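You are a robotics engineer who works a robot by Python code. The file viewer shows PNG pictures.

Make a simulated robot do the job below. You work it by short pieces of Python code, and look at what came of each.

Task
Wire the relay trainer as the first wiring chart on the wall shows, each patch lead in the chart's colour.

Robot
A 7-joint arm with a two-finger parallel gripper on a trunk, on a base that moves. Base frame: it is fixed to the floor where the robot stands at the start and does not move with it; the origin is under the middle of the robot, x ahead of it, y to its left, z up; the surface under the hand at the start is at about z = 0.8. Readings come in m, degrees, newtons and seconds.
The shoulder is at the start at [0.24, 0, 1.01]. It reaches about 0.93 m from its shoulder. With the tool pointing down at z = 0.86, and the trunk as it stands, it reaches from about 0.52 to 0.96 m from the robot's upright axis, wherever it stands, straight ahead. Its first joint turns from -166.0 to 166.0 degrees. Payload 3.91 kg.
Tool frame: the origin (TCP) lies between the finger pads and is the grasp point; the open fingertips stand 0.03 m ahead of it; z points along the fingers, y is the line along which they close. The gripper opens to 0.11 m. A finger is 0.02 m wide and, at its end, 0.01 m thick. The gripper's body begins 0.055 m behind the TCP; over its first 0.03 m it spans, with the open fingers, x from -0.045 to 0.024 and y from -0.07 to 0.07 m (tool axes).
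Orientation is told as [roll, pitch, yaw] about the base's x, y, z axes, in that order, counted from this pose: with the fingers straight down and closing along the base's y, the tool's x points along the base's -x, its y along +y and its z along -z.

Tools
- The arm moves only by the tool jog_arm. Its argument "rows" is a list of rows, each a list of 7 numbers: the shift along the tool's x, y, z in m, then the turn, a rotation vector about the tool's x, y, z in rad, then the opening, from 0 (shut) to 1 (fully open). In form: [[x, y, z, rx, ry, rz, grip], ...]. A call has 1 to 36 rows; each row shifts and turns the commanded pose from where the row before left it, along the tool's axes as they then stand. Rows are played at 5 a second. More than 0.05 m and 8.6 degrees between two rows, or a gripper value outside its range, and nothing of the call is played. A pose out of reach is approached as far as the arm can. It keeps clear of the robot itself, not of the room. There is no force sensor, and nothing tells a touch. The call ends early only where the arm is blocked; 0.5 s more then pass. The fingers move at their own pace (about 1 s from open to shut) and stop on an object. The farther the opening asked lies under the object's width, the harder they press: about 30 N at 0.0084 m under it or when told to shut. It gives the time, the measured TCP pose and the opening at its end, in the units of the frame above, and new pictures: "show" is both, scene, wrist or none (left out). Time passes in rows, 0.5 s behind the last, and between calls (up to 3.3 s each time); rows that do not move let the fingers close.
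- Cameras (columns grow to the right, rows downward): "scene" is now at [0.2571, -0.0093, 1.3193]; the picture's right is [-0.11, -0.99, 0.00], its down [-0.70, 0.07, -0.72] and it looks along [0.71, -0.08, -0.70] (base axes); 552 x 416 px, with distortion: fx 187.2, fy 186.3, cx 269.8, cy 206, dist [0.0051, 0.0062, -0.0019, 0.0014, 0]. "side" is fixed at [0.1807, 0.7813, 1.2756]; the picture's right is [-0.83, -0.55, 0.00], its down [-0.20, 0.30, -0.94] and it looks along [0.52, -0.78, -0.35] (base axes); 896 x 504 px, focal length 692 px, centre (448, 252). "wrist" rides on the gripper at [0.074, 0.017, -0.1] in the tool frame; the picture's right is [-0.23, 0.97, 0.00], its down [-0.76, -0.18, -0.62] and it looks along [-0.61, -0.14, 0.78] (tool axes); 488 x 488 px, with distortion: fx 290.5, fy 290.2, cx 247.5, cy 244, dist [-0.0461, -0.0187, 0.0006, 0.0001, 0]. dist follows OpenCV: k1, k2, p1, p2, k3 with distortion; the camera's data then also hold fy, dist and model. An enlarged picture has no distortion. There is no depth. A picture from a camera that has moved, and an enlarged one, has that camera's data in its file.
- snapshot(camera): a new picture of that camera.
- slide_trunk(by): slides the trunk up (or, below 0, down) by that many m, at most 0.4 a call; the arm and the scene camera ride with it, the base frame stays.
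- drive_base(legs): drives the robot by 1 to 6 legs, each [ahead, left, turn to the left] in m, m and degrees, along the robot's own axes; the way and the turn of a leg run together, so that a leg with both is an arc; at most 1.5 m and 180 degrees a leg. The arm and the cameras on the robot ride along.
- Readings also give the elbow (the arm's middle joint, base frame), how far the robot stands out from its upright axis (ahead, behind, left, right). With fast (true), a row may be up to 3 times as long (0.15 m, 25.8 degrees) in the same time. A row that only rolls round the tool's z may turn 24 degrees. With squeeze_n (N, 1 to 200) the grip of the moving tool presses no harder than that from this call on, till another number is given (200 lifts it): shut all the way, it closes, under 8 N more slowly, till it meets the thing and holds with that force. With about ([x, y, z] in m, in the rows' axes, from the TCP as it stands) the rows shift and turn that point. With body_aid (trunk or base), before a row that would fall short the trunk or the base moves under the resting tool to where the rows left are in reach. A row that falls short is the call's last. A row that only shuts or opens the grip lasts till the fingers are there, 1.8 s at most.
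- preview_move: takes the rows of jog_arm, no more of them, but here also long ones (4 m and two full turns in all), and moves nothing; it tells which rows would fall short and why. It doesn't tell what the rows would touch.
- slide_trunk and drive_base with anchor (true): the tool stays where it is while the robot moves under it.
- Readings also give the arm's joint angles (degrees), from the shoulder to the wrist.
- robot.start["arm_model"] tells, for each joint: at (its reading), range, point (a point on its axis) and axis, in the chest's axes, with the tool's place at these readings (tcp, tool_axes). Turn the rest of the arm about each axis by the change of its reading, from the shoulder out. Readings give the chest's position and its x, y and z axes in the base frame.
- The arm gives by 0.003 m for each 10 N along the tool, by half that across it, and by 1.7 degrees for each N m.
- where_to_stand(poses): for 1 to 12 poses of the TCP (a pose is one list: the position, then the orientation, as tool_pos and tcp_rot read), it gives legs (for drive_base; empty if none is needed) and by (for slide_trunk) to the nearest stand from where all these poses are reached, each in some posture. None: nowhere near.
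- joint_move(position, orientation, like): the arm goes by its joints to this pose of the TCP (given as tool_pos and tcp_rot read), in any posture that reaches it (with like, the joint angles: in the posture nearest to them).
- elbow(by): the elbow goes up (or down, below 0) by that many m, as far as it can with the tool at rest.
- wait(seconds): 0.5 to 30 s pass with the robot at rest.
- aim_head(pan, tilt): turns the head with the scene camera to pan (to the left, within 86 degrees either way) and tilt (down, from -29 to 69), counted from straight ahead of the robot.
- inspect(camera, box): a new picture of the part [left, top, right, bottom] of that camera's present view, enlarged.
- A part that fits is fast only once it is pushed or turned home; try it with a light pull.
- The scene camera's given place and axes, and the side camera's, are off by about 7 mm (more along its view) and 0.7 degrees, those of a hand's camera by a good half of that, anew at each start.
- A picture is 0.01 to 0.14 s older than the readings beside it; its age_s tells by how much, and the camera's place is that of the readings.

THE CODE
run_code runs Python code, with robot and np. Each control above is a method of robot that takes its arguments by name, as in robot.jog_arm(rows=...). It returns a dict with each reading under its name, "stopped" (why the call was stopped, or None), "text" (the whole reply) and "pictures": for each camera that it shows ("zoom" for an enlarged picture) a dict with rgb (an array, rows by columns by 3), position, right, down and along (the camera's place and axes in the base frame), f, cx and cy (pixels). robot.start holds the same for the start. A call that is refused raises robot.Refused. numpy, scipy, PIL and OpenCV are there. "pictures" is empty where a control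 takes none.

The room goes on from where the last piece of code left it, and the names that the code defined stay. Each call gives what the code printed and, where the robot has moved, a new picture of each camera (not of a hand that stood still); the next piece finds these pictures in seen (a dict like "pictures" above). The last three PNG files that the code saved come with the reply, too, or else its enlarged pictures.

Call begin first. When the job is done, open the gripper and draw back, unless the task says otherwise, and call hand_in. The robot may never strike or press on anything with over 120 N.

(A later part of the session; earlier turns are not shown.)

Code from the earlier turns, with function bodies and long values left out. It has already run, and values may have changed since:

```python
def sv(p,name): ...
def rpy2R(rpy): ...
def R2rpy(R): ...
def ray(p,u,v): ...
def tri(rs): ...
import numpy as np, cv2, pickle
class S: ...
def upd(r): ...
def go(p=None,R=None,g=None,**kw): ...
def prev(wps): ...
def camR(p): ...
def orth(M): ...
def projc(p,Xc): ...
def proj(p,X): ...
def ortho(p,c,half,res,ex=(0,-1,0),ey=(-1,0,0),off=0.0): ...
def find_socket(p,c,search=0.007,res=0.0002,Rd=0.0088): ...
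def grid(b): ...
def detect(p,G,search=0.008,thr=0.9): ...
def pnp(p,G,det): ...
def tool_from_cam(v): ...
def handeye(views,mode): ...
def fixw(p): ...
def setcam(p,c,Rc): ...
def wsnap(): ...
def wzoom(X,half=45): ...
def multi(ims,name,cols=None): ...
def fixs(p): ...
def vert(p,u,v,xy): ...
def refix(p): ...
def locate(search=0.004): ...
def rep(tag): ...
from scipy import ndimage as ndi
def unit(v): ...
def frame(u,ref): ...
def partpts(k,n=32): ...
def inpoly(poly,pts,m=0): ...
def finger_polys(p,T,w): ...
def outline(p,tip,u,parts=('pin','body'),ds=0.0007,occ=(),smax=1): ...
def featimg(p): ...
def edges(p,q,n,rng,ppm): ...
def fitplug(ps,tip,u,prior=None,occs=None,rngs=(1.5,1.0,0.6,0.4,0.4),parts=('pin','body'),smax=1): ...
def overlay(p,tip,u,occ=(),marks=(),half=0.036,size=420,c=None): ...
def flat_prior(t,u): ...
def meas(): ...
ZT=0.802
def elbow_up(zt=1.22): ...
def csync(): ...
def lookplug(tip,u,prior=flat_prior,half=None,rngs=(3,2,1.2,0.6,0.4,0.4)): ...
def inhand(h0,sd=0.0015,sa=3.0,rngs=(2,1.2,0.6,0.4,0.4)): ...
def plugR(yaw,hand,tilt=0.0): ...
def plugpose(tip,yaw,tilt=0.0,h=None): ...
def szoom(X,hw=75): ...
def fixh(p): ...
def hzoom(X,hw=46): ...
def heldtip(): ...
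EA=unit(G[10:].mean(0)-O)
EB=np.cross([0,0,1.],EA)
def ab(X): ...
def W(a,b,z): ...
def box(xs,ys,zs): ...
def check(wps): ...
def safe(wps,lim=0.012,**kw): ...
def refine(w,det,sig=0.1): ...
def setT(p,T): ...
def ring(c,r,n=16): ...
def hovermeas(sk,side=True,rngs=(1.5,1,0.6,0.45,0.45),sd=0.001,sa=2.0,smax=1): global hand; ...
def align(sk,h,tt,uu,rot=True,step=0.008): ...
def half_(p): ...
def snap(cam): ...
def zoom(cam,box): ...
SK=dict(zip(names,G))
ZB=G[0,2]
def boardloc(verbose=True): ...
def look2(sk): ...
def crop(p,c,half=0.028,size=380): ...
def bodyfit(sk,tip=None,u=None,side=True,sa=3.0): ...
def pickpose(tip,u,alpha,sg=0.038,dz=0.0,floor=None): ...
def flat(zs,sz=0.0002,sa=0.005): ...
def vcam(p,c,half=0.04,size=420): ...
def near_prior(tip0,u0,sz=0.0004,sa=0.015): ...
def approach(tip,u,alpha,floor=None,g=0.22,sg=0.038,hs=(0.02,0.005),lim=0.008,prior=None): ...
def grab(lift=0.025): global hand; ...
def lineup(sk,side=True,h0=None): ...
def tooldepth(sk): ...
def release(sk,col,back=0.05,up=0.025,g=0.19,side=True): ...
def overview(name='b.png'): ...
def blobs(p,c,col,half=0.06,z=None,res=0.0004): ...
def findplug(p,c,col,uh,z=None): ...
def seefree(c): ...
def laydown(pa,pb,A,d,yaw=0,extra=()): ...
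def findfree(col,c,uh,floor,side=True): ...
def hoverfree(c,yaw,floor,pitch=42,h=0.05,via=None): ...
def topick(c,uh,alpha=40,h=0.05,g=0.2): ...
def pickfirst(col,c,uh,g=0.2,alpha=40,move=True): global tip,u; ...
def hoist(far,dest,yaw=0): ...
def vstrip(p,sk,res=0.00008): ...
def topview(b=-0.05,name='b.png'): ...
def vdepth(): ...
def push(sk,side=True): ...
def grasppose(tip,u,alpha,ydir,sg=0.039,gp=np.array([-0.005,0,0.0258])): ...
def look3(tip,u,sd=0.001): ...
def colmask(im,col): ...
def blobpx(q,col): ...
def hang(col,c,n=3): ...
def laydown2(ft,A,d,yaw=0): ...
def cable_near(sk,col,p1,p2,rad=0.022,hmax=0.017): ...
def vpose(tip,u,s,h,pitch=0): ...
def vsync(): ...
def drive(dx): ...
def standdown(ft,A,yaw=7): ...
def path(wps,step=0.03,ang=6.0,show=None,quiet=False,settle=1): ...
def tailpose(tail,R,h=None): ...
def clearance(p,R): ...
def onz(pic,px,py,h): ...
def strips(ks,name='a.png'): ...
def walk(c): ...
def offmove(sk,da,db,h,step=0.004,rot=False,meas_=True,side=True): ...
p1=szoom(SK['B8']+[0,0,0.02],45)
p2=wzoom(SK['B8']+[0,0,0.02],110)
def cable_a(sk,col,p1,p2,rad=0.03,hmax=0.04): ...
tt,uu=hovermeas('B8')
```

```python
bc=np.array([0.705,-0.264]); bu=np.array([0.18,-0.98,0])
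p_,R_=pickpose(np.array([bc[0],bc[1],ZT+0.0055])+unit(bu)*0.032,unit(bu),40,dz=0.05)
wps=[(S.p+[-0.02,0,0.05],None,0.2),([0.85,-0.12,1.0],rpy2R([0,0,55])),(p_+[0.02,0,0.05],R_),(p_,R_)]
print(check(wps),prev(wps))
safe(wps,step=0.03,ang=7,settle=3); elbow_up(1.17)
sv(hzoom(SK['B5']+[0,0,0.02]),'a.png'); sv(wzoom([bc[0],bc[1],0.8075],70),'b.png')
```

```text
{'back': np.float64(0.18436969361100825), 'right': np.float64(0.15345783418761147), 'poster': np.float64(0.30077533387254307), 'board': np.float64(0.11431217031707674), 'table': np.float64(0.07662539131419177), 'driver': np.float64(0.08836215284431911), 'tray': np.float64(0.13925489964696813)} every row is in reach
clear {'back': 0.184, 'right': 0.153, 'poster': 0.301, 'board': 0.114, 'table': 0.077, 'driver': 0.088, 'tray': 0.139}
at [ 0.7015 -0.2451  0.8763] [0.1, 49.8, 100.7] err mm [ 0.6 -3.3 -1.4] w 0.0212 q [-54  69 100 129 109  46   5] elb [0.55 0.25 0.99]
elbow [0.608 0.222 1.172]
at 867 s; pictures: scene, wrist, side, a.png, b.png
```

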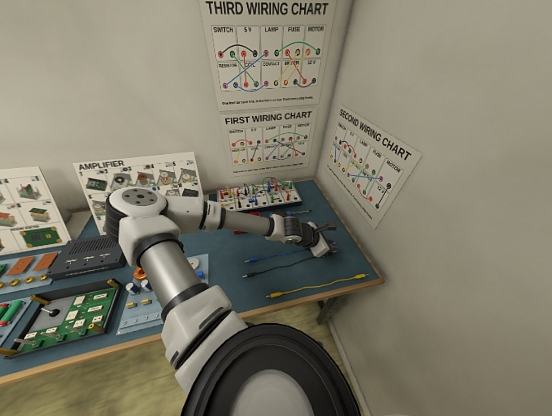

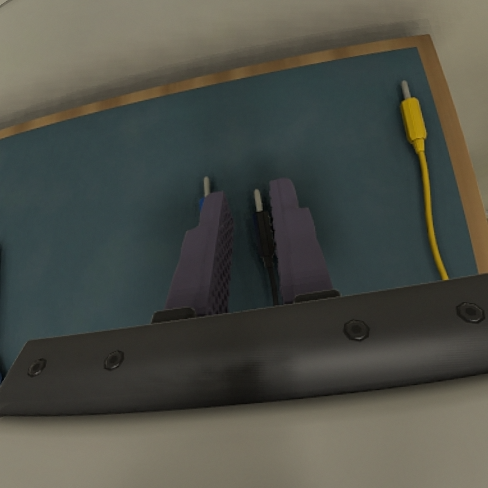

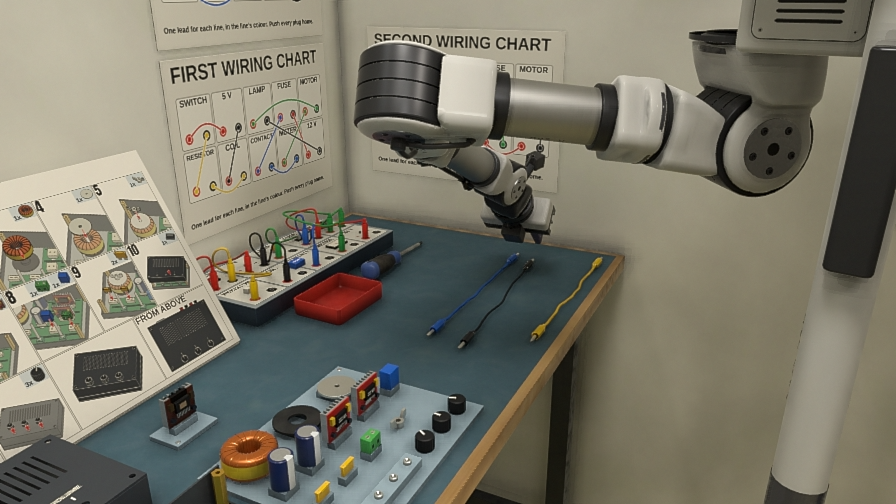

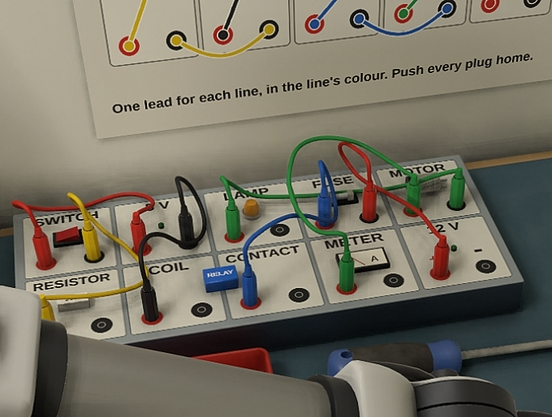

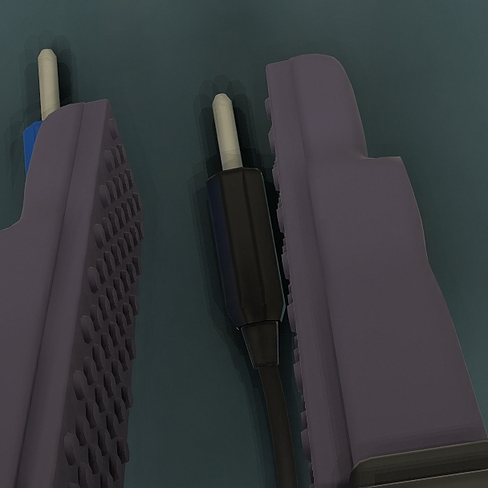

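```python
def cablemap(cen,cols,p1,p2,rad=0.06,hmax=0.08,name='c.png',er=(3,2)):
    import matplotlib; matplotlib.use('Agg'); import matplotlib.pyplot as plt
    g=np.arange(-rad,rad+1e-6,0.001); X=np.stack(np.meshgrid(g,g,np.arange(0.002,hmax,0.001)),-1).reshape(-1,3); P=cen+X[:,:1]*EA+X[:,1:2]*EB+X[:,2:]*[0,0,1]
    out={}
    for col in cols:
        ok=np.ones(len(P),bool)
        for p_,e_ in zip((p1,p2),er):
            m=ndi.binary_erosion(colmask(p_['rgb'],col),iterations=e_)
            uv=np.round(proj(p_,P)).astype(int); ins=(uv[:,0]>=0)&(uv[:,0]<m.shape[1])&(uv[:,1]>=0)&(uv[:,1]<m.shape[0]); ok&=ins; ok[ins]&=m[uv[ins,1],uv[ins,0]]
        out[col]=X[ok]
    return out
cen=SK['B5']+[-0.02,0,0.03]
p1=szoom(cen,60); sv(p1,'a.png')
h_=robot.snapshot(camera='scene')['pictures']['scene']; uv=proj(h_,cen); p2=fixh(zoom('scene',[uv[0]-24,uv[1]-18,uv[0]+24,uv[1]+18])); sv(p2,'b.png')
```

```text
at 867 s; pictures: a.png, b.png
```

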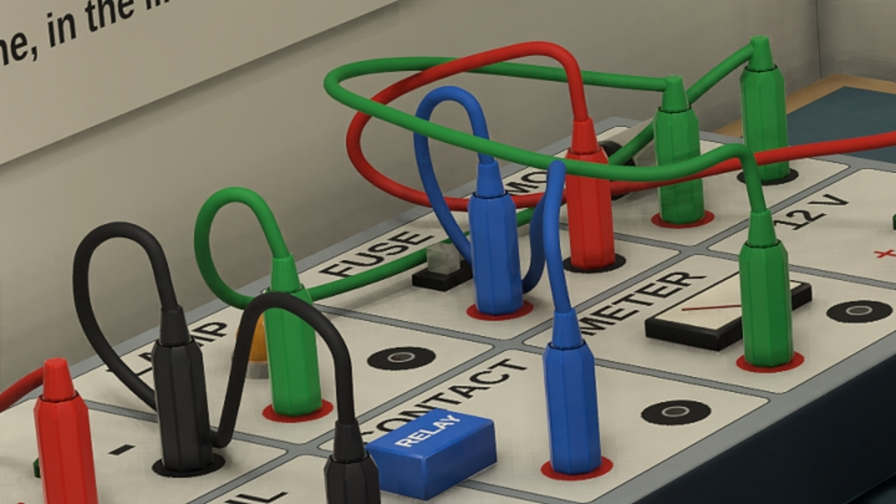

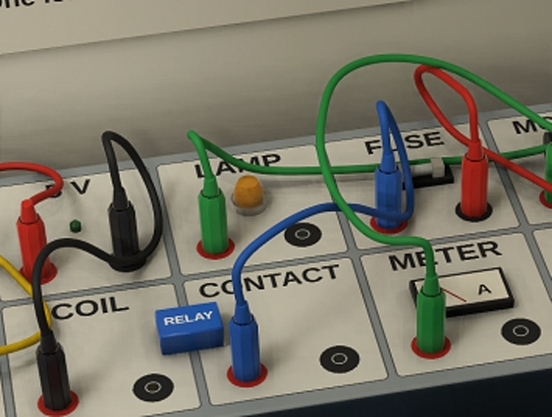

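```python
def along(pa,px,pb,col,hmax=0.1):
    m=ndi.binary_erosion(colmask(pb['rgb'],col),iterations=2); o,d=ray(pa,*px); hs=np.arange(0.001,hmax,0.0003)
    P=o+d*((ZB+hs-o[2])/d[2])[:,None]; uv=np.round(proj(pb,P)).astype(int)
    ok=(uv[:,0]>=0)&(uv[:,0]<m.shape[1])&(uv[:,1]>=0)&(uv[:,1]<m.shape[0]); ok[ok]&=m[uv[ok,1],uv[ok,0]]
    lab,n_=ndi.label(ok); res=[]
    for k in range(1,n_+1):
        X=ab(P[lab==k].mean(0)[None])[0]; res.append((round(X[0]*1e3),round(X[1]*1e3),round((X[2]-ZB)*1e3)))
    return res
for px in [(420,241),(375,235),(342,205),(325,170),(320,135),(327,92),(355,63),(400,58),(470,85)]: print('green',px,along(p2,px,p1,'green'))
for px in [(240,262),(258,238),(290,217),(325,207),(360,210),(395,222)]: print('blue',px,along(p2,px,p1,'blue'))
print('B5 a=80 b=-19')
```

```text
green (420, 241) [(23, -57, 36), (3, -53, 54), (-8, -50, 63)]
green (375, 235) [(8, -36, 56), (-21, -30, 81)]
green (342, 205) [(32, -27, 53), (1, -22, 79)]
green (325, 170) [(112, -35, 8), (108, -35, 10), (53, -25, 55)]
green (320, 135) [(130, -37, 13), (74, -27, 57), (49, -23, 76)]
green (327, 92) [(163, -46, 11), (146, -43, 24), (102, -35, 57), (86, -32, 69)]
green (355, 63) [(121, -51, 56)]
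green (400, 58) [(193, -87, 3), (140, -75, 42), (126, -72, 52)]
green (470, 85) [(139, -107, 23), (108, -99, 46)]
blue (240, 262) [(21, 16, 41), (5, 18, 55)]
blue (258, 238) [(28, 7, 45), (7, 10, 63)]
blue (290, 217) [(42, -8, 42), (19, -4, 62)]
blue (325, 207) [(56, -25, 34), (31, -20, 54)]
blue (360, 210) [(68, -42, 19), (49, -38, 35)]
blue (395, 222) [(77, -59, 2), (61, -56, 16)]
B5 a=80 b=-19
at 867 s; pictures: none, as the robot has not moved
```

```python
pickfirst('black',bc,bu,g=0.2,alpha=40,move=False)
```

```text
blob [ 0.7026 -0.2622  0.8075] [ 0.1536 -0.9881 -0.    ] 321 off [-2.  2.]
plug tip [ 0.7105 -0.2936  0.8077] u [ 0.1873 -0.9823  0.0043] inl [(138, 151)] moved [3.  0.2 0.2]
plug tip [ 0.7105 -0.2937  0.8076] u [ 0.1874 -0.9823  0.0023] inl [(132, 150)] moved [-0.  -0.1 -0.1]
plug tip [ 0.7099 -0.2938  0.8077] u [ 0.1868 -0.9824  0.0046] inl [(131, 149)] moved [-0.7 -0.1  0.1]
corner [ 0.7022 -0.2553  0.8013] grasp pt in tool [-4.4 -0.3 26.9] elbow [0.6042, 0.2345, 1.1149]
q [-45.1, 91.4, 119.2, 126.0, 120.5, 16.0, -16.3]
width 0.0098
in hand tip [19.7791  0.1498 57.574 ] u [ 0.657  -0.0007  0.7539] alpha 41.1 grasp pt [-5.1872  0.1767 28.9264] [(81, 87)]
at 873 s; pictures: scene, wrist, side, c.png
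```

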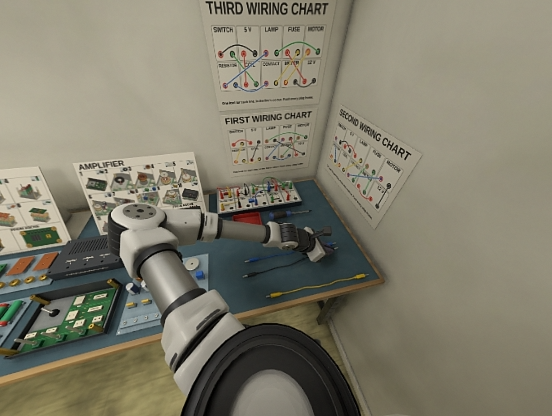

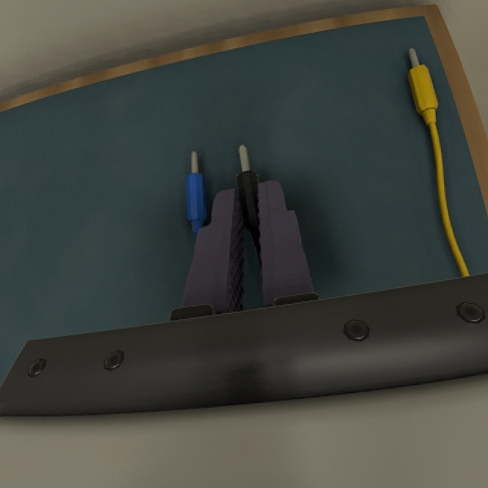

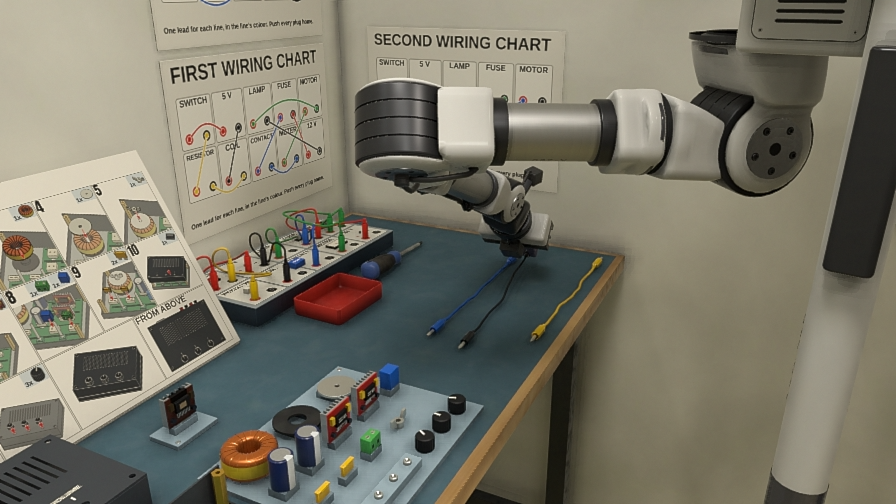

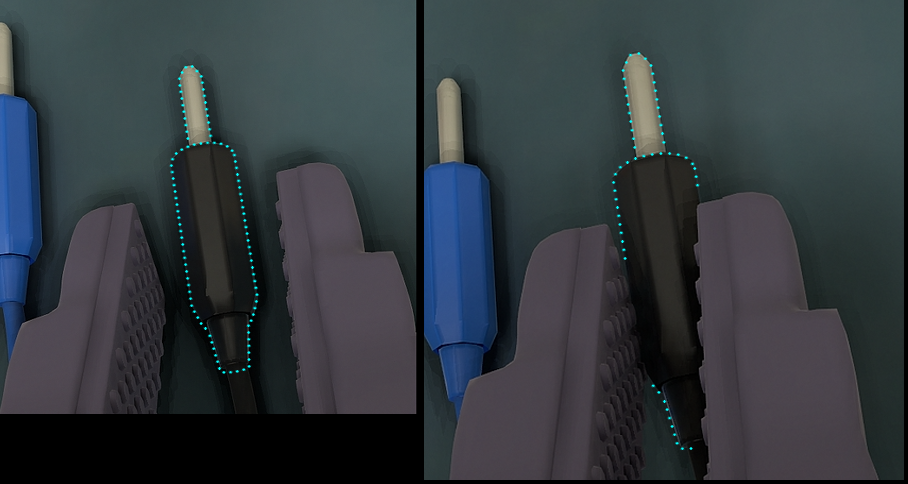

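```python
def hoist2(far,dest,yaw=10,x=None,dry=False):
    p,R=S.p,S.R; x=x or far[0]+0.01; yw=R2rpy(R)[2]
    wps=[([p[0]*0.6+x*0.4,p[1]*0.7+far[1]*0.3,0.95],rpy2R([0,25,min(yw,90)])),([x,far[1]-0.09,1.04],rpy2R([0,5,70])),([x+0.01,far[1]-0.05,1.135],rpy2R([0,-10,55])),plugpose([x+0.1,far[1]-0.07,1.1],30),plugpose([dest[0],dest[1],1.085],yaw)]
    if dry: print({k:round(float(v),3) for k,v in check(wps).items()},prev(wps)); return
    safe(wps,step=0.018,ang=5,settle=10)
hoist2((0.648,0.01),(0.85,-0.25),dry=True)
```

```text
{'back': 0.366, 'right': 0.065, 'poster': 0.361, 'board': 0.213, 'table': 0.064, 'driver': 0.149, 'tray': 0.163} every row is in reach
at 873 s; pictures: scene, wrist, side
```

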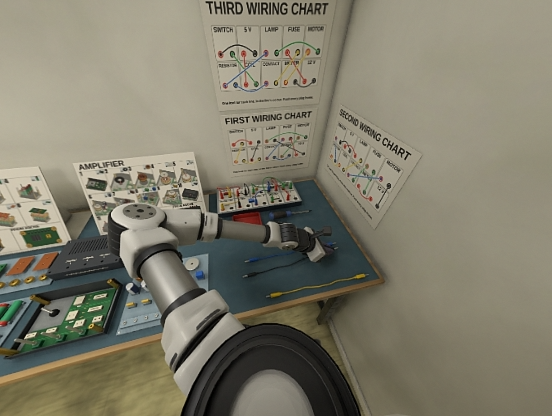

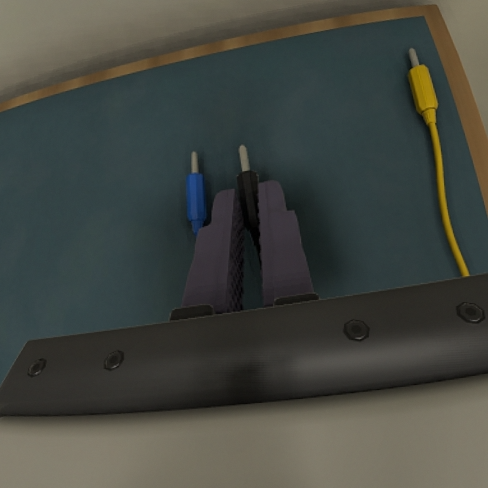

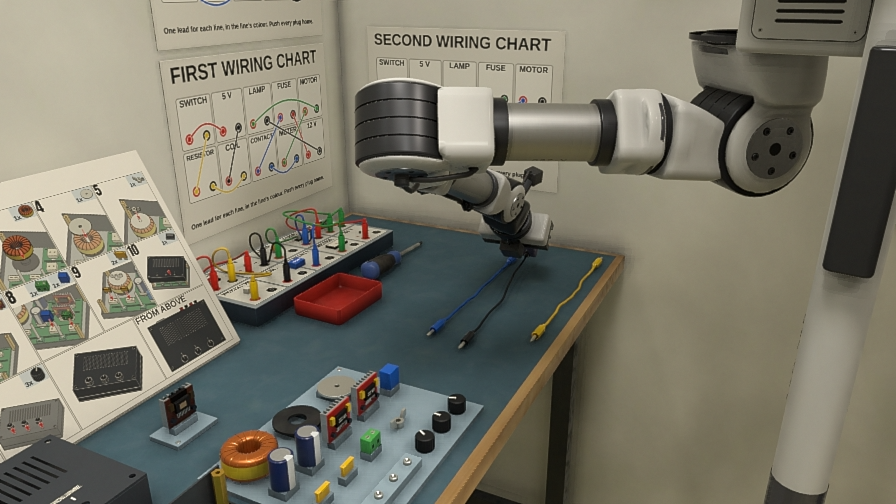

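```python
hoist2((0.648,0.01),(0.84,-0.23))
upd(robot.wait(seconds=4)); c=heldtip()+[0,0.02,-0.19]; a,b=seefree(c); multi([a,b],'a.png'); print(heldtip())
```

```text
clear {'back': 0.373, 'right': 0.086, 'poster': 0.361, 'board': 0.213, 'table': 0.064, 'driver': 0.149, 'tray': 0.163}
at [ 0.8161 -0.2375  1.1417] [0.6, -41.6, 9.5] err mm [-1.4 -3.3  0.3] w 0.0098 q [-23 113  80 110 106  97  84] elb [0.64 0.1  1.27]
[ 0.8389 -0.232   1.0855]
at 888 s; pictures: scene, wrist, side, a.png
```

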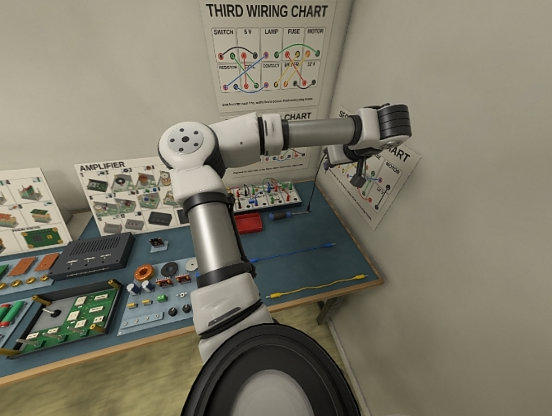

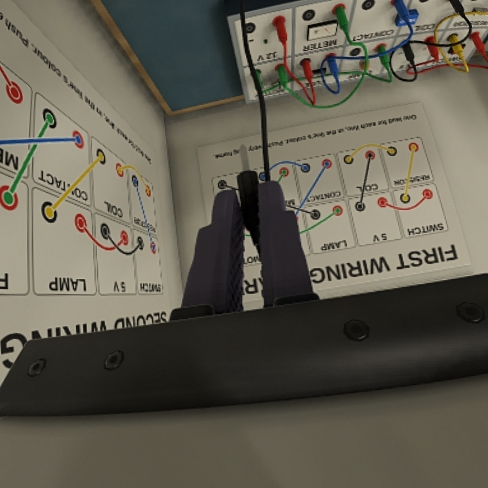

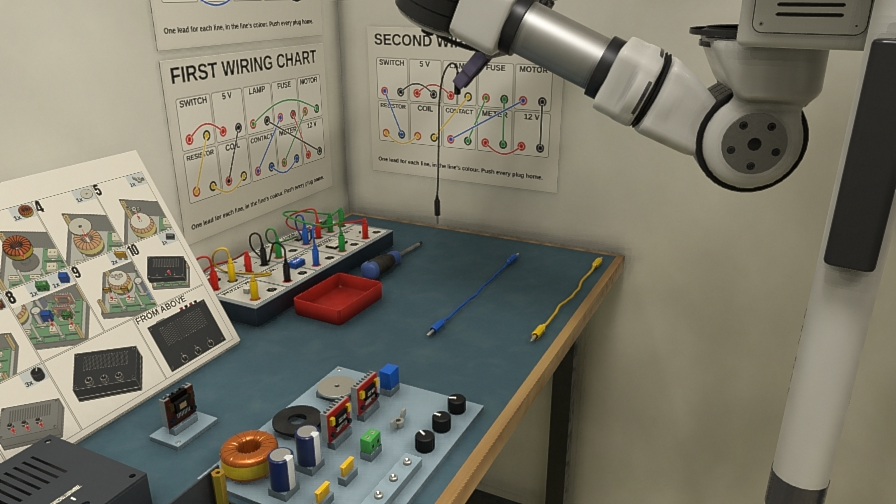

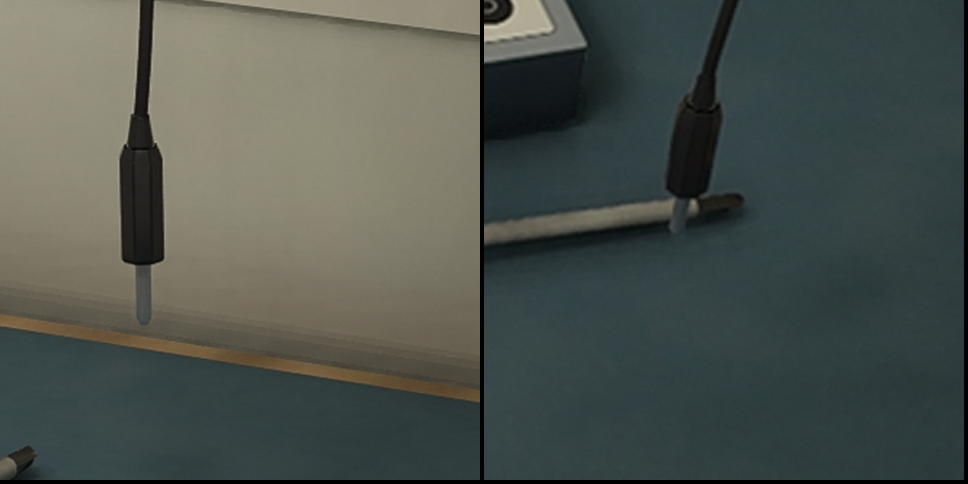

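```python
ft,e=tri([ray(S.fa,144,324),ray(S.fb,677-484,233)]); print(ft,e,ft-heldtip())
A=W(-0.147,-0.20,ZT); d=EB-0.05*EA
laydown2(ft,A,d,yaw=6); print(heldtip()); sv(szoom(A+d*0.04,100),'a.png'); sv(hzoom(A+d*0.04),'b.png')
```

```text
[ 0.8674 -0.2109  0.8684] [np.float64(9.995314162168694e-05), np.float64(9.99531416214751e-05)] [ 0.0285  0.0211 -0.2172]
[ 0.8111 -0.1876  0.9546]
at 902 s; pictures: scene, wrist, side, a.png, b.png
```

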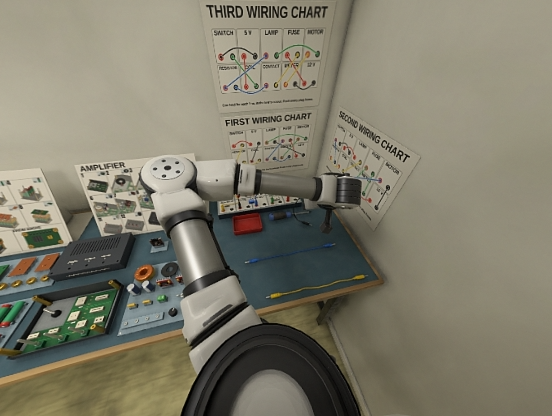

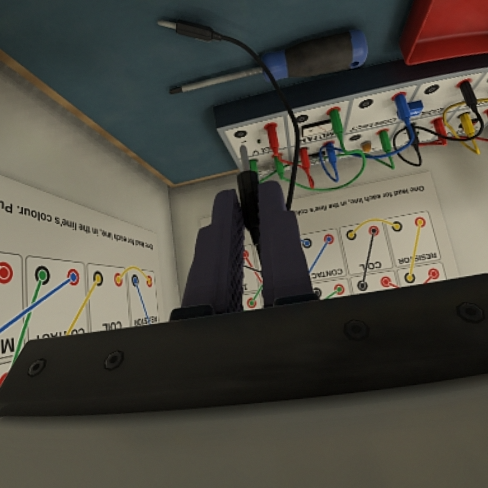

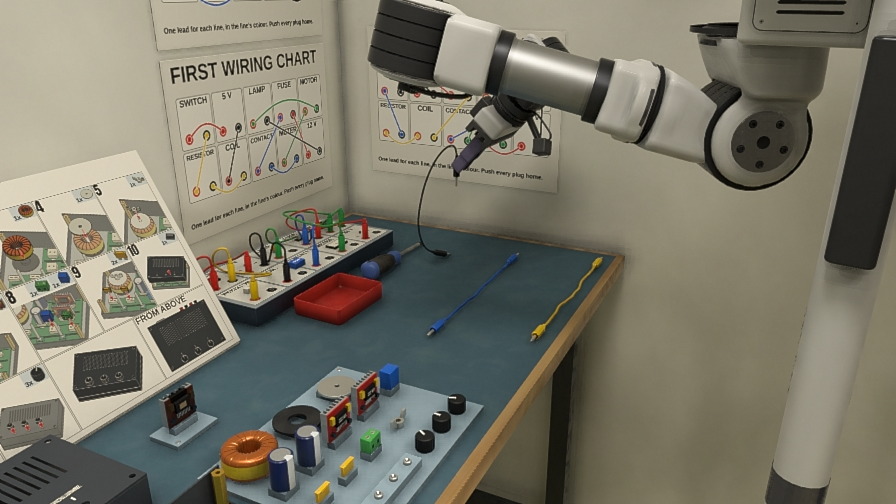

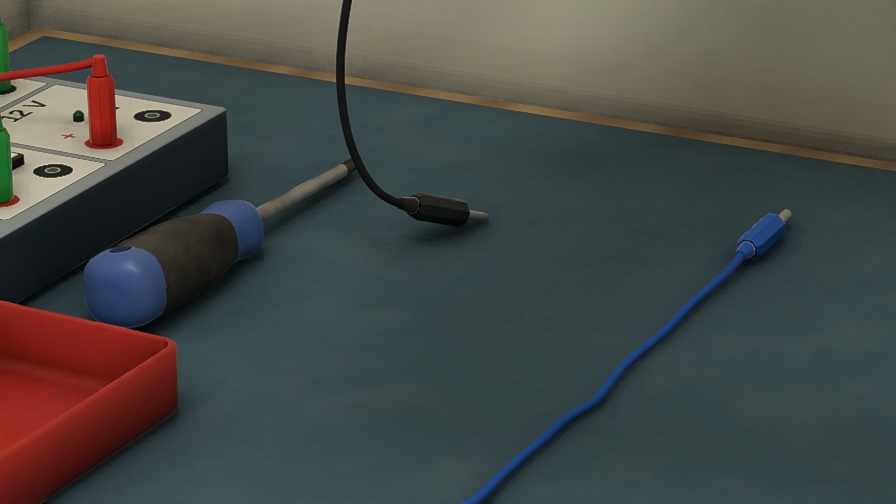

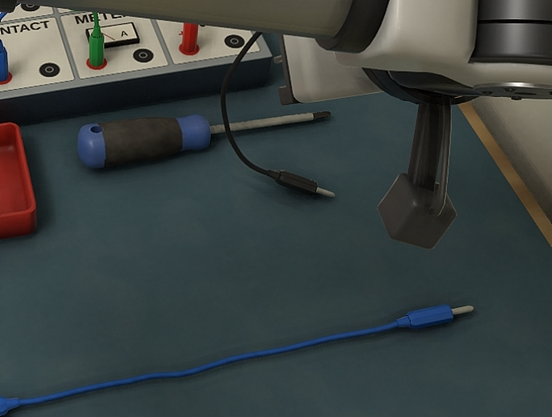

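```python
safe([plugpose(W(-0.18,-0.11,0.915),6),plugpose(W(-0.165,-0.095,0.885),6)],step=0.006,settle=3,quiet=True)
sv(hzoom(W(-0.12,-0.16,ZT)),'a.png')
safe([plugpose(W(-0.09,-0.12,0.885),6),plugpose(W(-0.03,-0.165,0.88),6),plugpose(SK['F9']+[0,0,0.03],6)],step=0.006,settle=3)
sv(szoom(W(-0.07,-0.16,0.84),90),'b.png'); sv(hzoom(W(-0.08,-0.16,ZT)),'c.png')
```

```text
clear {'back': 0.215, 'right': 0.115, 'poster': 0.336, 'board': 0.123, 'table': 0.124, 'driver': 0.112, 'tray': 0.158}
at [ 0.9728 -0.1888  0.9231] [0.3, -41.5, 5.7] err mm [0.5 2.1 1.3] w 0.0098 q [-23  96 103  92 127  69  93] elb [0.67 0.11 1.16]
at 913 s; pictures: scene, wrist, side, a.png, b.png, c.png
```

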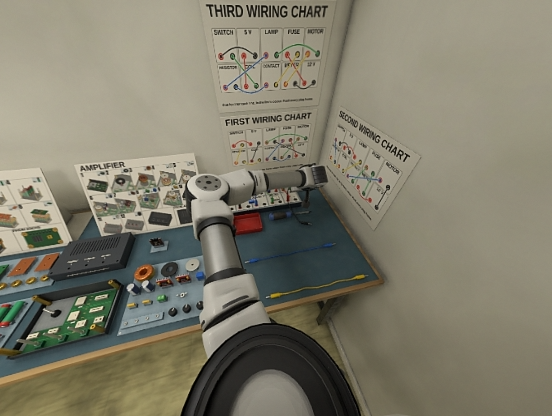

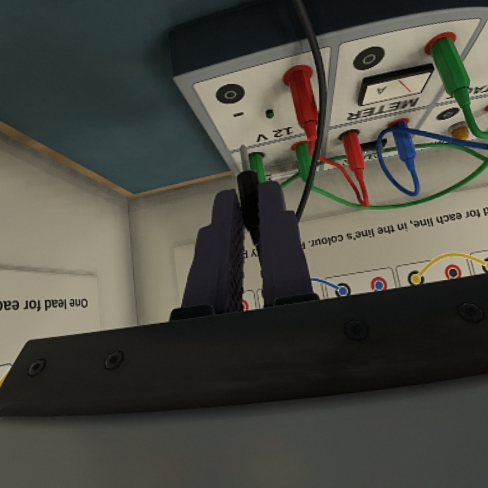

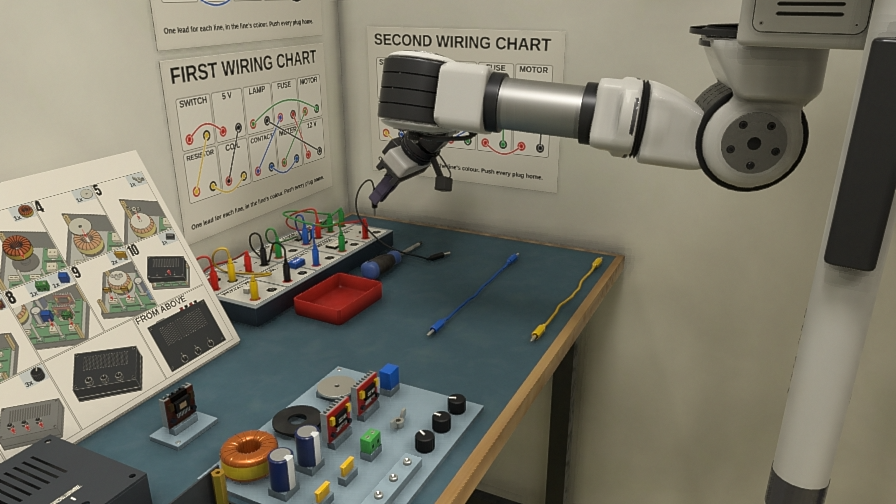

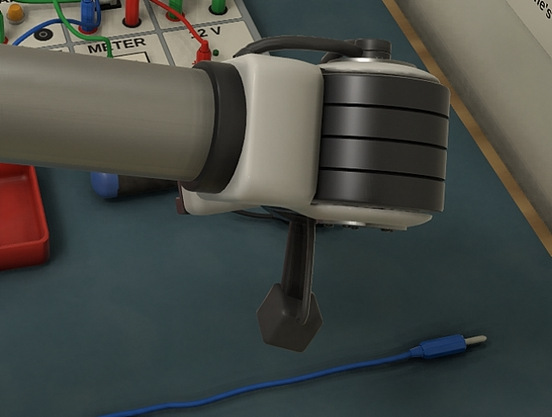

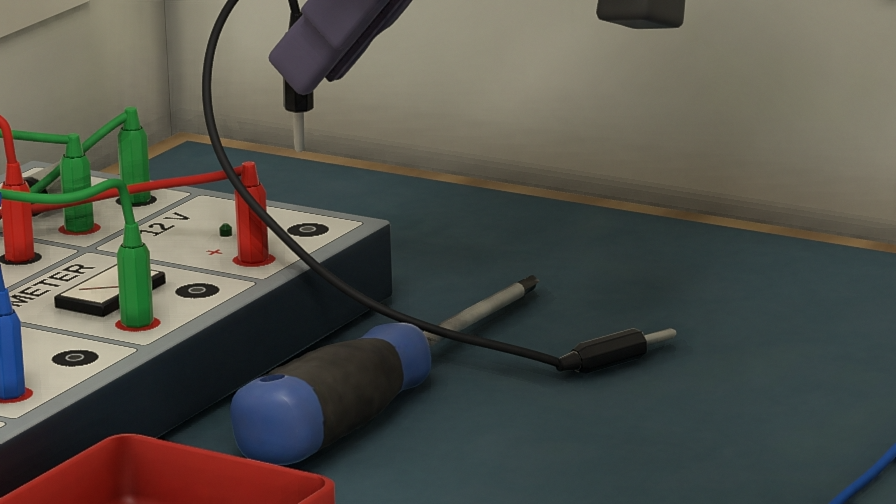

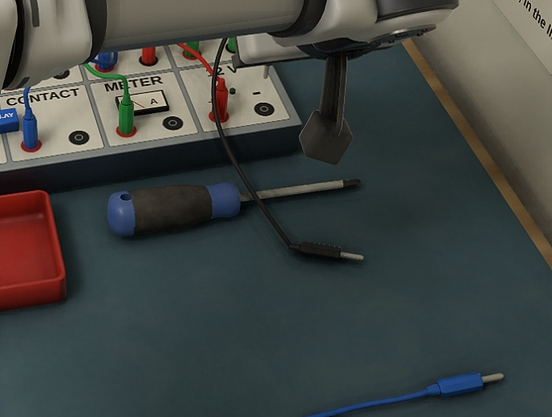

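```python
csync(); safe([plugpose(SK['F9']+[0,0,0.024],6)],step=0.006,settle=2,quiet=True)
lineup('F9')
```

```text
sockets ['F9', 'F7'] corr mm [-0.4  0.9  0.1] maxres 0.1
  tip-socket mm [-0.26 -1.53 23.31] tilt deg [0.7 0.8] inl [(75, 84), (78, 83)] hand tip [19.7  0.6 57.7] alpha 40.1
  sockets ['F9', 'F7'] corr mm [-0.7 -0.1  0.2] maxres 0.3
  tip-socket mm [-0.11 -0.04  8.13] tilt deg [0.3 0.4] inl [(75, 84), (70, 82)] hand tip [19.7  0.6 57.4] alpha 40.0
  sockets ['F9', 'F7'] corr mm [-0.1  0.1 -0.1] maxres 0.2
  tip-socket mm [ 0.58 -0.09  2.79] tilt deg [0.7 0.4] inl [(73, 84), (66, 82)] hand tip [19.7  0.7 57.3] alpha 39.6
at 916 s; pictures: scene, wrist, side, a.png
```

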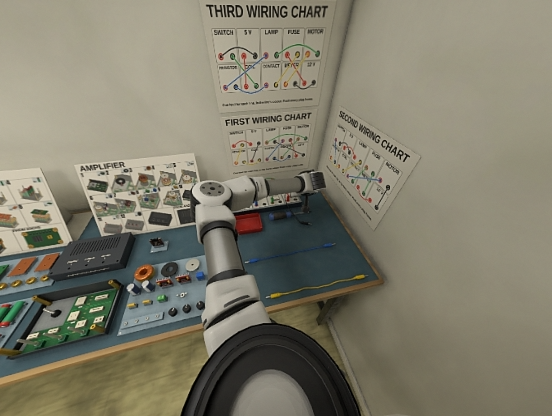

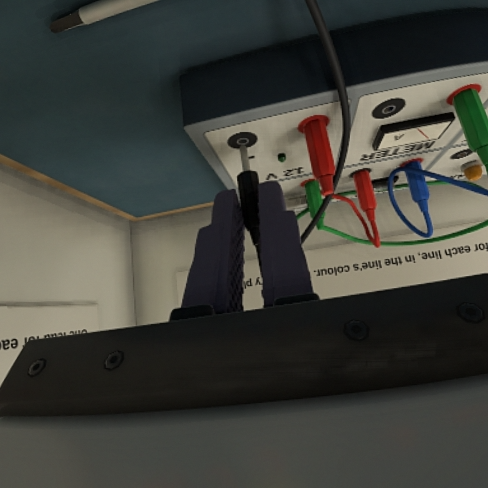

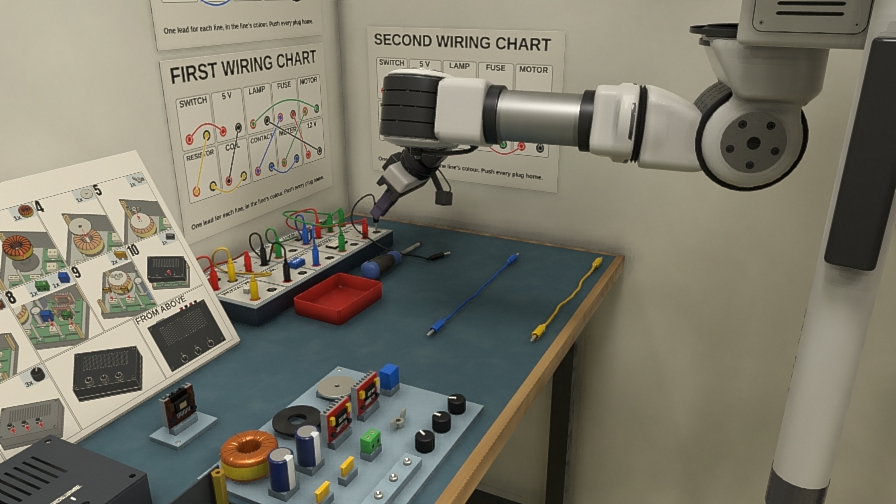

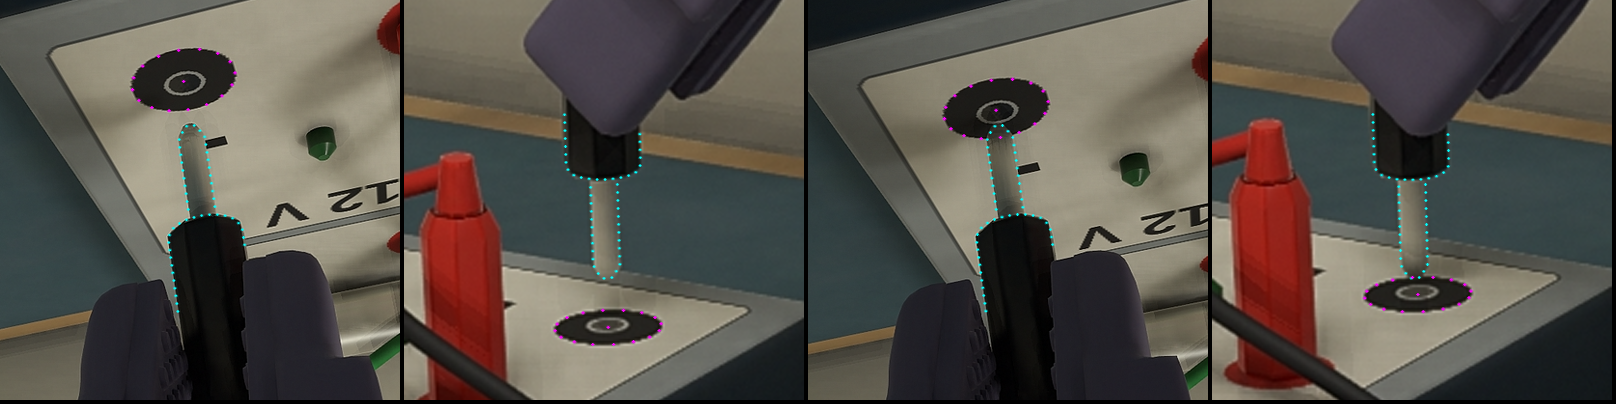

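```python
push('F9'); release('F9','black'); sv(szoom(W(-0.06,-0.15,0.84),90),'b.png'); strips(['B0','F4','F6','F8','F9'],'c.png')
```

```text
depths [4.6, 10.7, 16.1, 17.5] last cmd 25 under light pull 17.4
at [ 0.9406 -0.1938  0.9359] [-1.1, -40.2, 6.6] err mm [-0.3  0.5 -2.1] w 0.0208 q [-25  96 101  98 126  73  91] elb [0.67 0.12 1.16]
  depth mm 17.86 tilt [-0.2 -0.1] [(72, 105), (72, 103)] tool says [-32.   -3.   45.3] cmd [-32.2  -3.3  46.1]
at 926 s; pictures: scene, wrist, side, a.png, b.png, c.png
```

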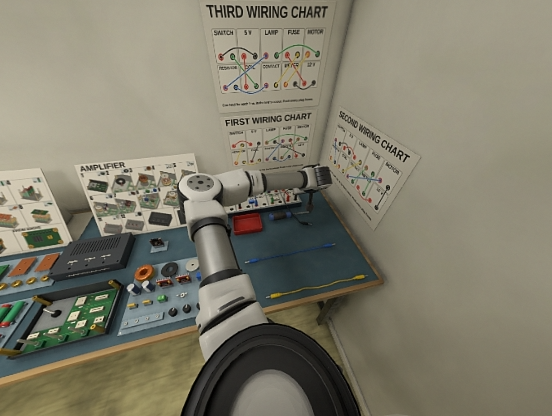

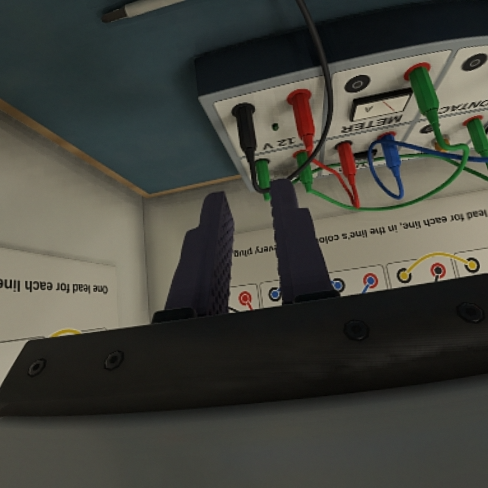

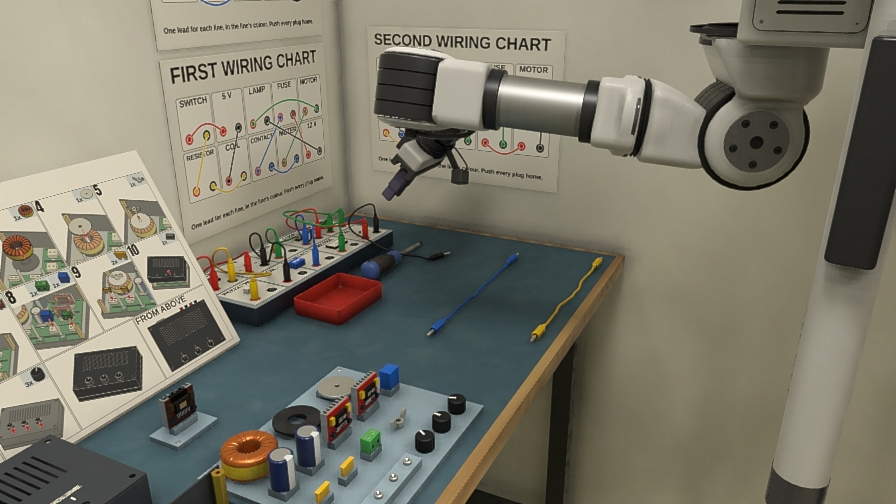

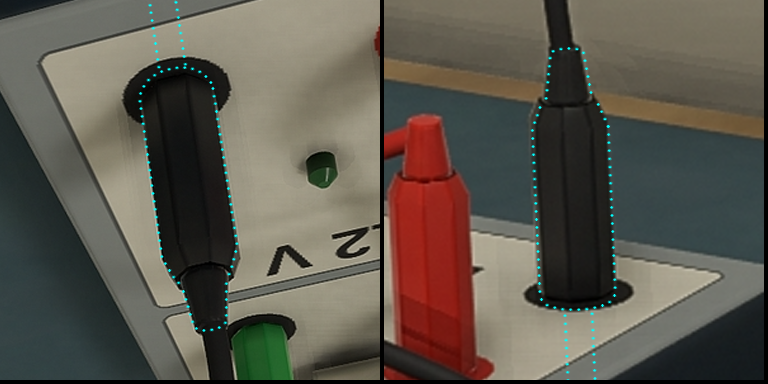

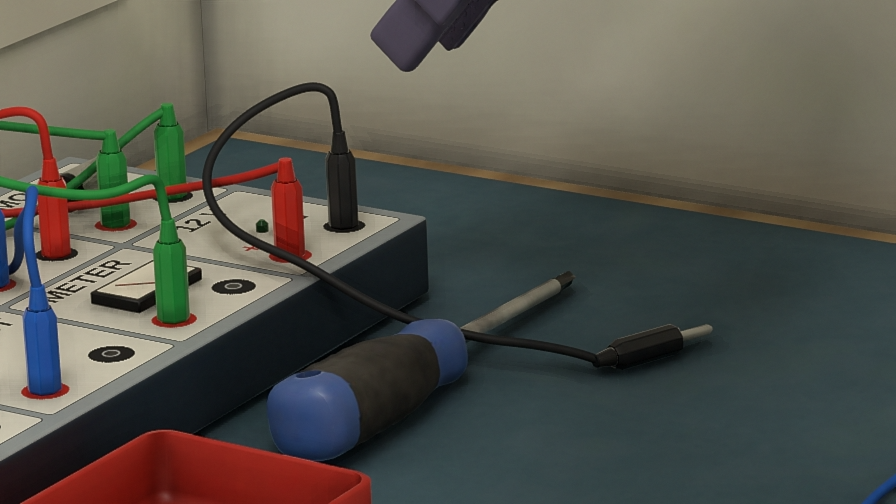

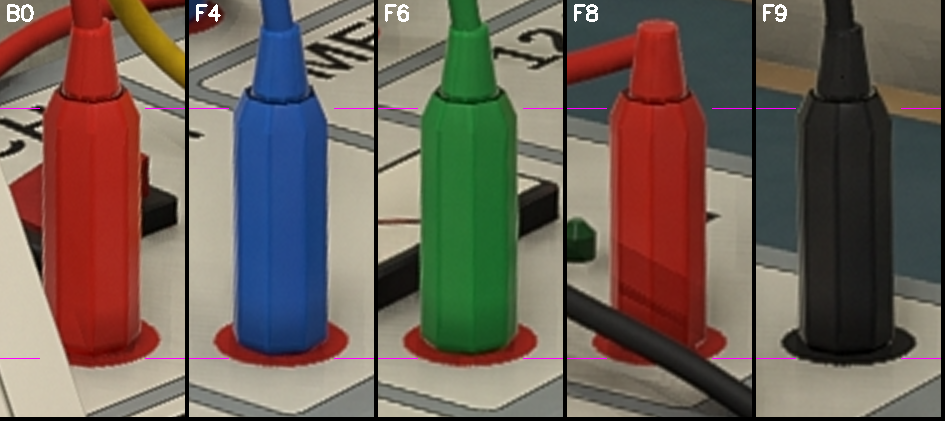

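```python
z=szoom(W(-0.06,-0.15,0.84),90); t_=onz(z,712,328,0.8075); e_=onz(z,597,358,0.8075); gu=unit(t_-e_); gc=t_-gu*0.032; print(gc,gu)
yw=np.degrees(np.arctan2(-gu[1],-gu[0]))
hoverfree(gc,yw,ZT,pitch=47,via=[(S.p+[-0.04,0,0.035],None,0.25),([0.87,-0.18,0.97],rpy2R([0,5,45]),0.25)])
tip,u=findfree('black',gc,gu,ZT)
for al in (40,43,46,50): print(al,{k:round(float(v),3) for k,v in clearance(*pickpose(tip,u,al)).items()})
```

```text
[ 0.8666 -0.2051  0.8075] [-0.3476 -0.9376 -0.    ]
clear {'back': 0.182, 'right': 0.116, 'poster': 0.226, 'board': 0.065, 'table': 0.082, 'driver': 0.05, 'tray': 0.111}
at [ 0.8733 -0.1909  0.8799] [0.0, 47.4, 69.2] err mm [1.5 0.1 0.1] w 0.0329 q [-33  67  77  76  71  81  73] elb [0.63 0.15 1.  ]
elbow [0.661 0.122 1.2  ]
blob [ 0.8682 -0.2074  0.809 ] [-0.3    -0.9539 -0.    ] 316 off [ 2. -2.]
  hyp 0 [ 0.8583 -0.2385  0.806 ] [-0.3135 -0.9495  0.0111] [(103, 152)] [(97, 151), (91, 132)]
  hyp 10.5 [ 0.8587 -0.2371  0.8059] [-0.3023 -0.9425 -0.1424] [(94, 147)] [(97, 149), (18, 129)]
40 {'back': 0.179, 'right': 0.195, 'poster': 0.198, 'board': 0.01, 'table': 0.026, 'driver': 0.0, 'tray': 0.067}
43 {'back': 0.182, 'right': 0.191, 'poster': 0.208, 'board': 0.013, 'table': 0.03, 'driver': 0.0, 'tray': 0.072}
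46 {'back': 0.186, 'right': 0.187, 'poster': 0.219, 'board': 0.017, 'table': 0.035, 'driver': 0.003, 'tray': 0.078}
50 {'back': 0.191, 'right': 0.182, 'poster': 0.233, 'board': 0.022, 'table': 0.041, 'driver': 0.009, 'tray': 0.087}
at 933 s; pictures: scene, wrist, side, a.png
```

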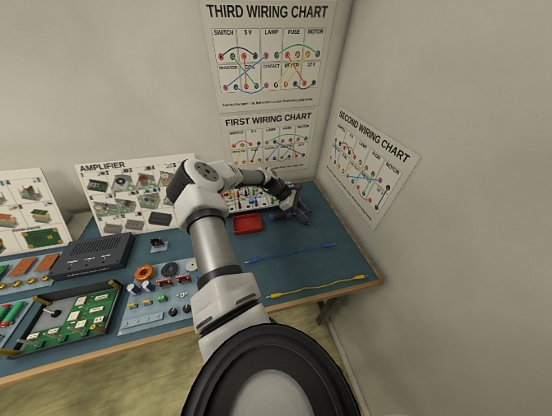

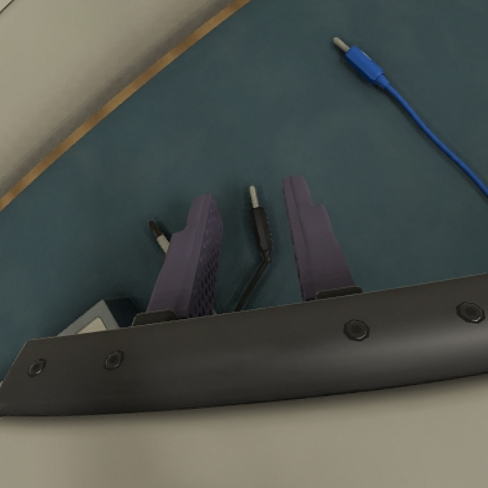

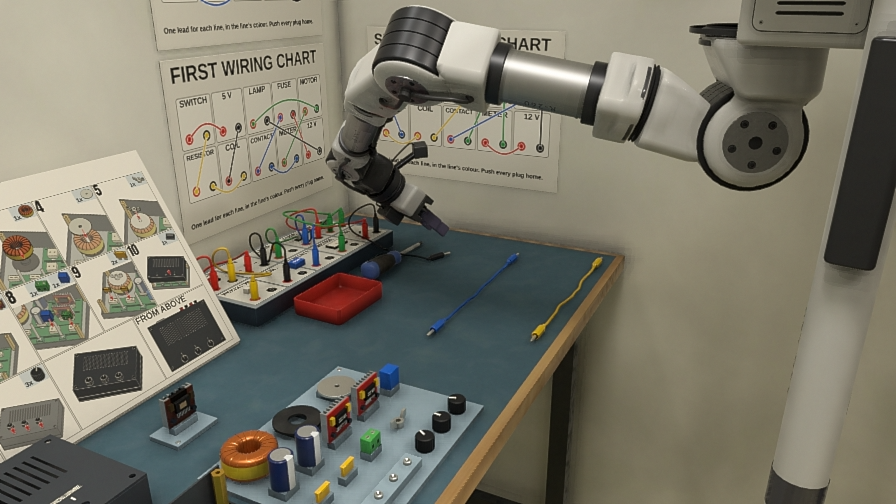

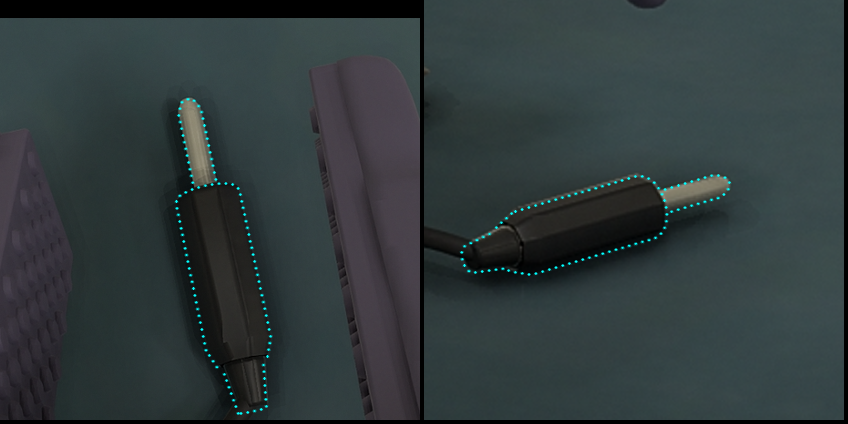

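```python
print(ab(tip[None]),ab((tip-u*0.055)[None]))
u2=unit(0.12*EA-EB); tip2=W(-0.152,-0.165,0.8075)+u2*0.055
for al in (38,40,43): print(al,{k:round(float(v),3) for k,v in clearance(*pickpose(tip2,u2,al)).items()})
```

```text
[[-0.1418 -0.2041  0.806 ]] [[-0.1183 -0.1544  0.8054]]
38 {'back': 0.276, 'right': 0.2, 'poster': 0.244, 'board': 0.064, 'table': 0.024, 'driver': 0.008, 'tray': 0.071}
40 {'back': 0.276, 'right': 0.194, 'poster': 0.25, 'board': 0.064, 'table': 0.027, 'driver': 0.011, 'tray': 0.078}
43 {'back': 0.275, 'right': 0.186, 'poster': 0.259, 'board': 0.064, 'table': 0.031, 'driver': 0.015, 'tray': 0.086}
at 933 s; pictures: none, as the robot has not moved
```

```python
def relocate(tip,u,tip2,u2,s=0.033,lift=0.012):
    pr=flat(ZT)
    csync(); safe([vpose(tip,u,s,ZT+0.05)+(0.2,),vpose(tip,u,s,ZT+0.02)+(0.2,)],step=0.012,ang=6,settle=3,quiet=True)
    tip,u,z,o1=lookplug(tip,u,pr)
    csync(); safe([vpose(tip,u,s,ZT+0.007)],step=0.006,settle=2,quiet=True); tip,u,z,o1=lookplug(tip,u,pr,rngs=(1.5,1,0.6,0.4))
    csync(); safe([vpose(tip,u,s,ZT+0.0008)],step=0.004,settle=2,quiet=True)
    go(g=0.0,settle=2,quiet=True); print('width',S.last['grip_width'])
    if not 0.009<S.last['grip_width']<0.0112: multi([o1],'a.png'); raise RuntimeError('width')
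    safe([vpose(tip,u,s,ZT+lift),vpose(tip2,u2,s,ZT+lift),vpose(tip2,u2,s,ZT+0.005)],step=0.006,ang=4,settle=2,quiet=True)
    csync(); safe([vpose(tip2,u2,s,ZT+0.0012)],step=0.003,settle=2,quiet=True)
    go(g=0.2,settle=2,quiet=True); go(S.p+[0,0,0.025],step=0.008,settle=3,quiet=True)
    t,uu,z,o2=lookplug(tip2,u2,pr,rngs=(5,4,3,2,1.2,0.6,0.4)); multi([o1,o2],'a.png'); return t,uu
tip[2]=0.8075; u=unit(u*[1,1,0])
tip,u=relocate(tip,u,tip2,u2); print(S.last['elbow'])
for al in (38,40,43): print(al,{k:round(float(v),3) for k,v in clearance(*pickpose(tip,u,al)).items()})
sv(szoom(W(-0.06,-0.15,0.84),90),'b.png')
```

```text
plug tip [ 0.858  -0.2385  0.8075] u [-0.3134 -0.9496  0.0005] inl [(112, 128)] moved [-0.4 -0.  -0. ]
plug tip [ 0.8576 -0.2386  0.8075] u [-0.3087 -0.9511  0.0017] inl [(99, 125)] moved [-0.4 -0.1  0. ]
width 0.0098
plug tip [ 0.8534 -0.2528  0.8075] u [ 0.1186 -0.9929 -0.    ] inl [(36, 127)] moved [-3.2  1.5  0. ]
[0.6762, 0.0553, 1.2155]
38 {'back': 0.268, 'right': 0.205, 'poster': 0.229, 'board': 0.052, 'table': 0.024, 'driver': 0.008, 'tray': 0.067}
40 {'back': 0.268, 'right': 0.199, 'poster': 0.235, 'board': 0.053, 'table': 0.027, 'driver': 0.011, 'tray': 0.074}
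43 {'back': 0.268, 'right': 0.19, 'poster': 0.245, 'board': 0.054, 'table': 0.031, 'driver': 0.015, 'tray': 0.083}
at 946 s; pictures: scene, wrist, side, a.png, b.png
```

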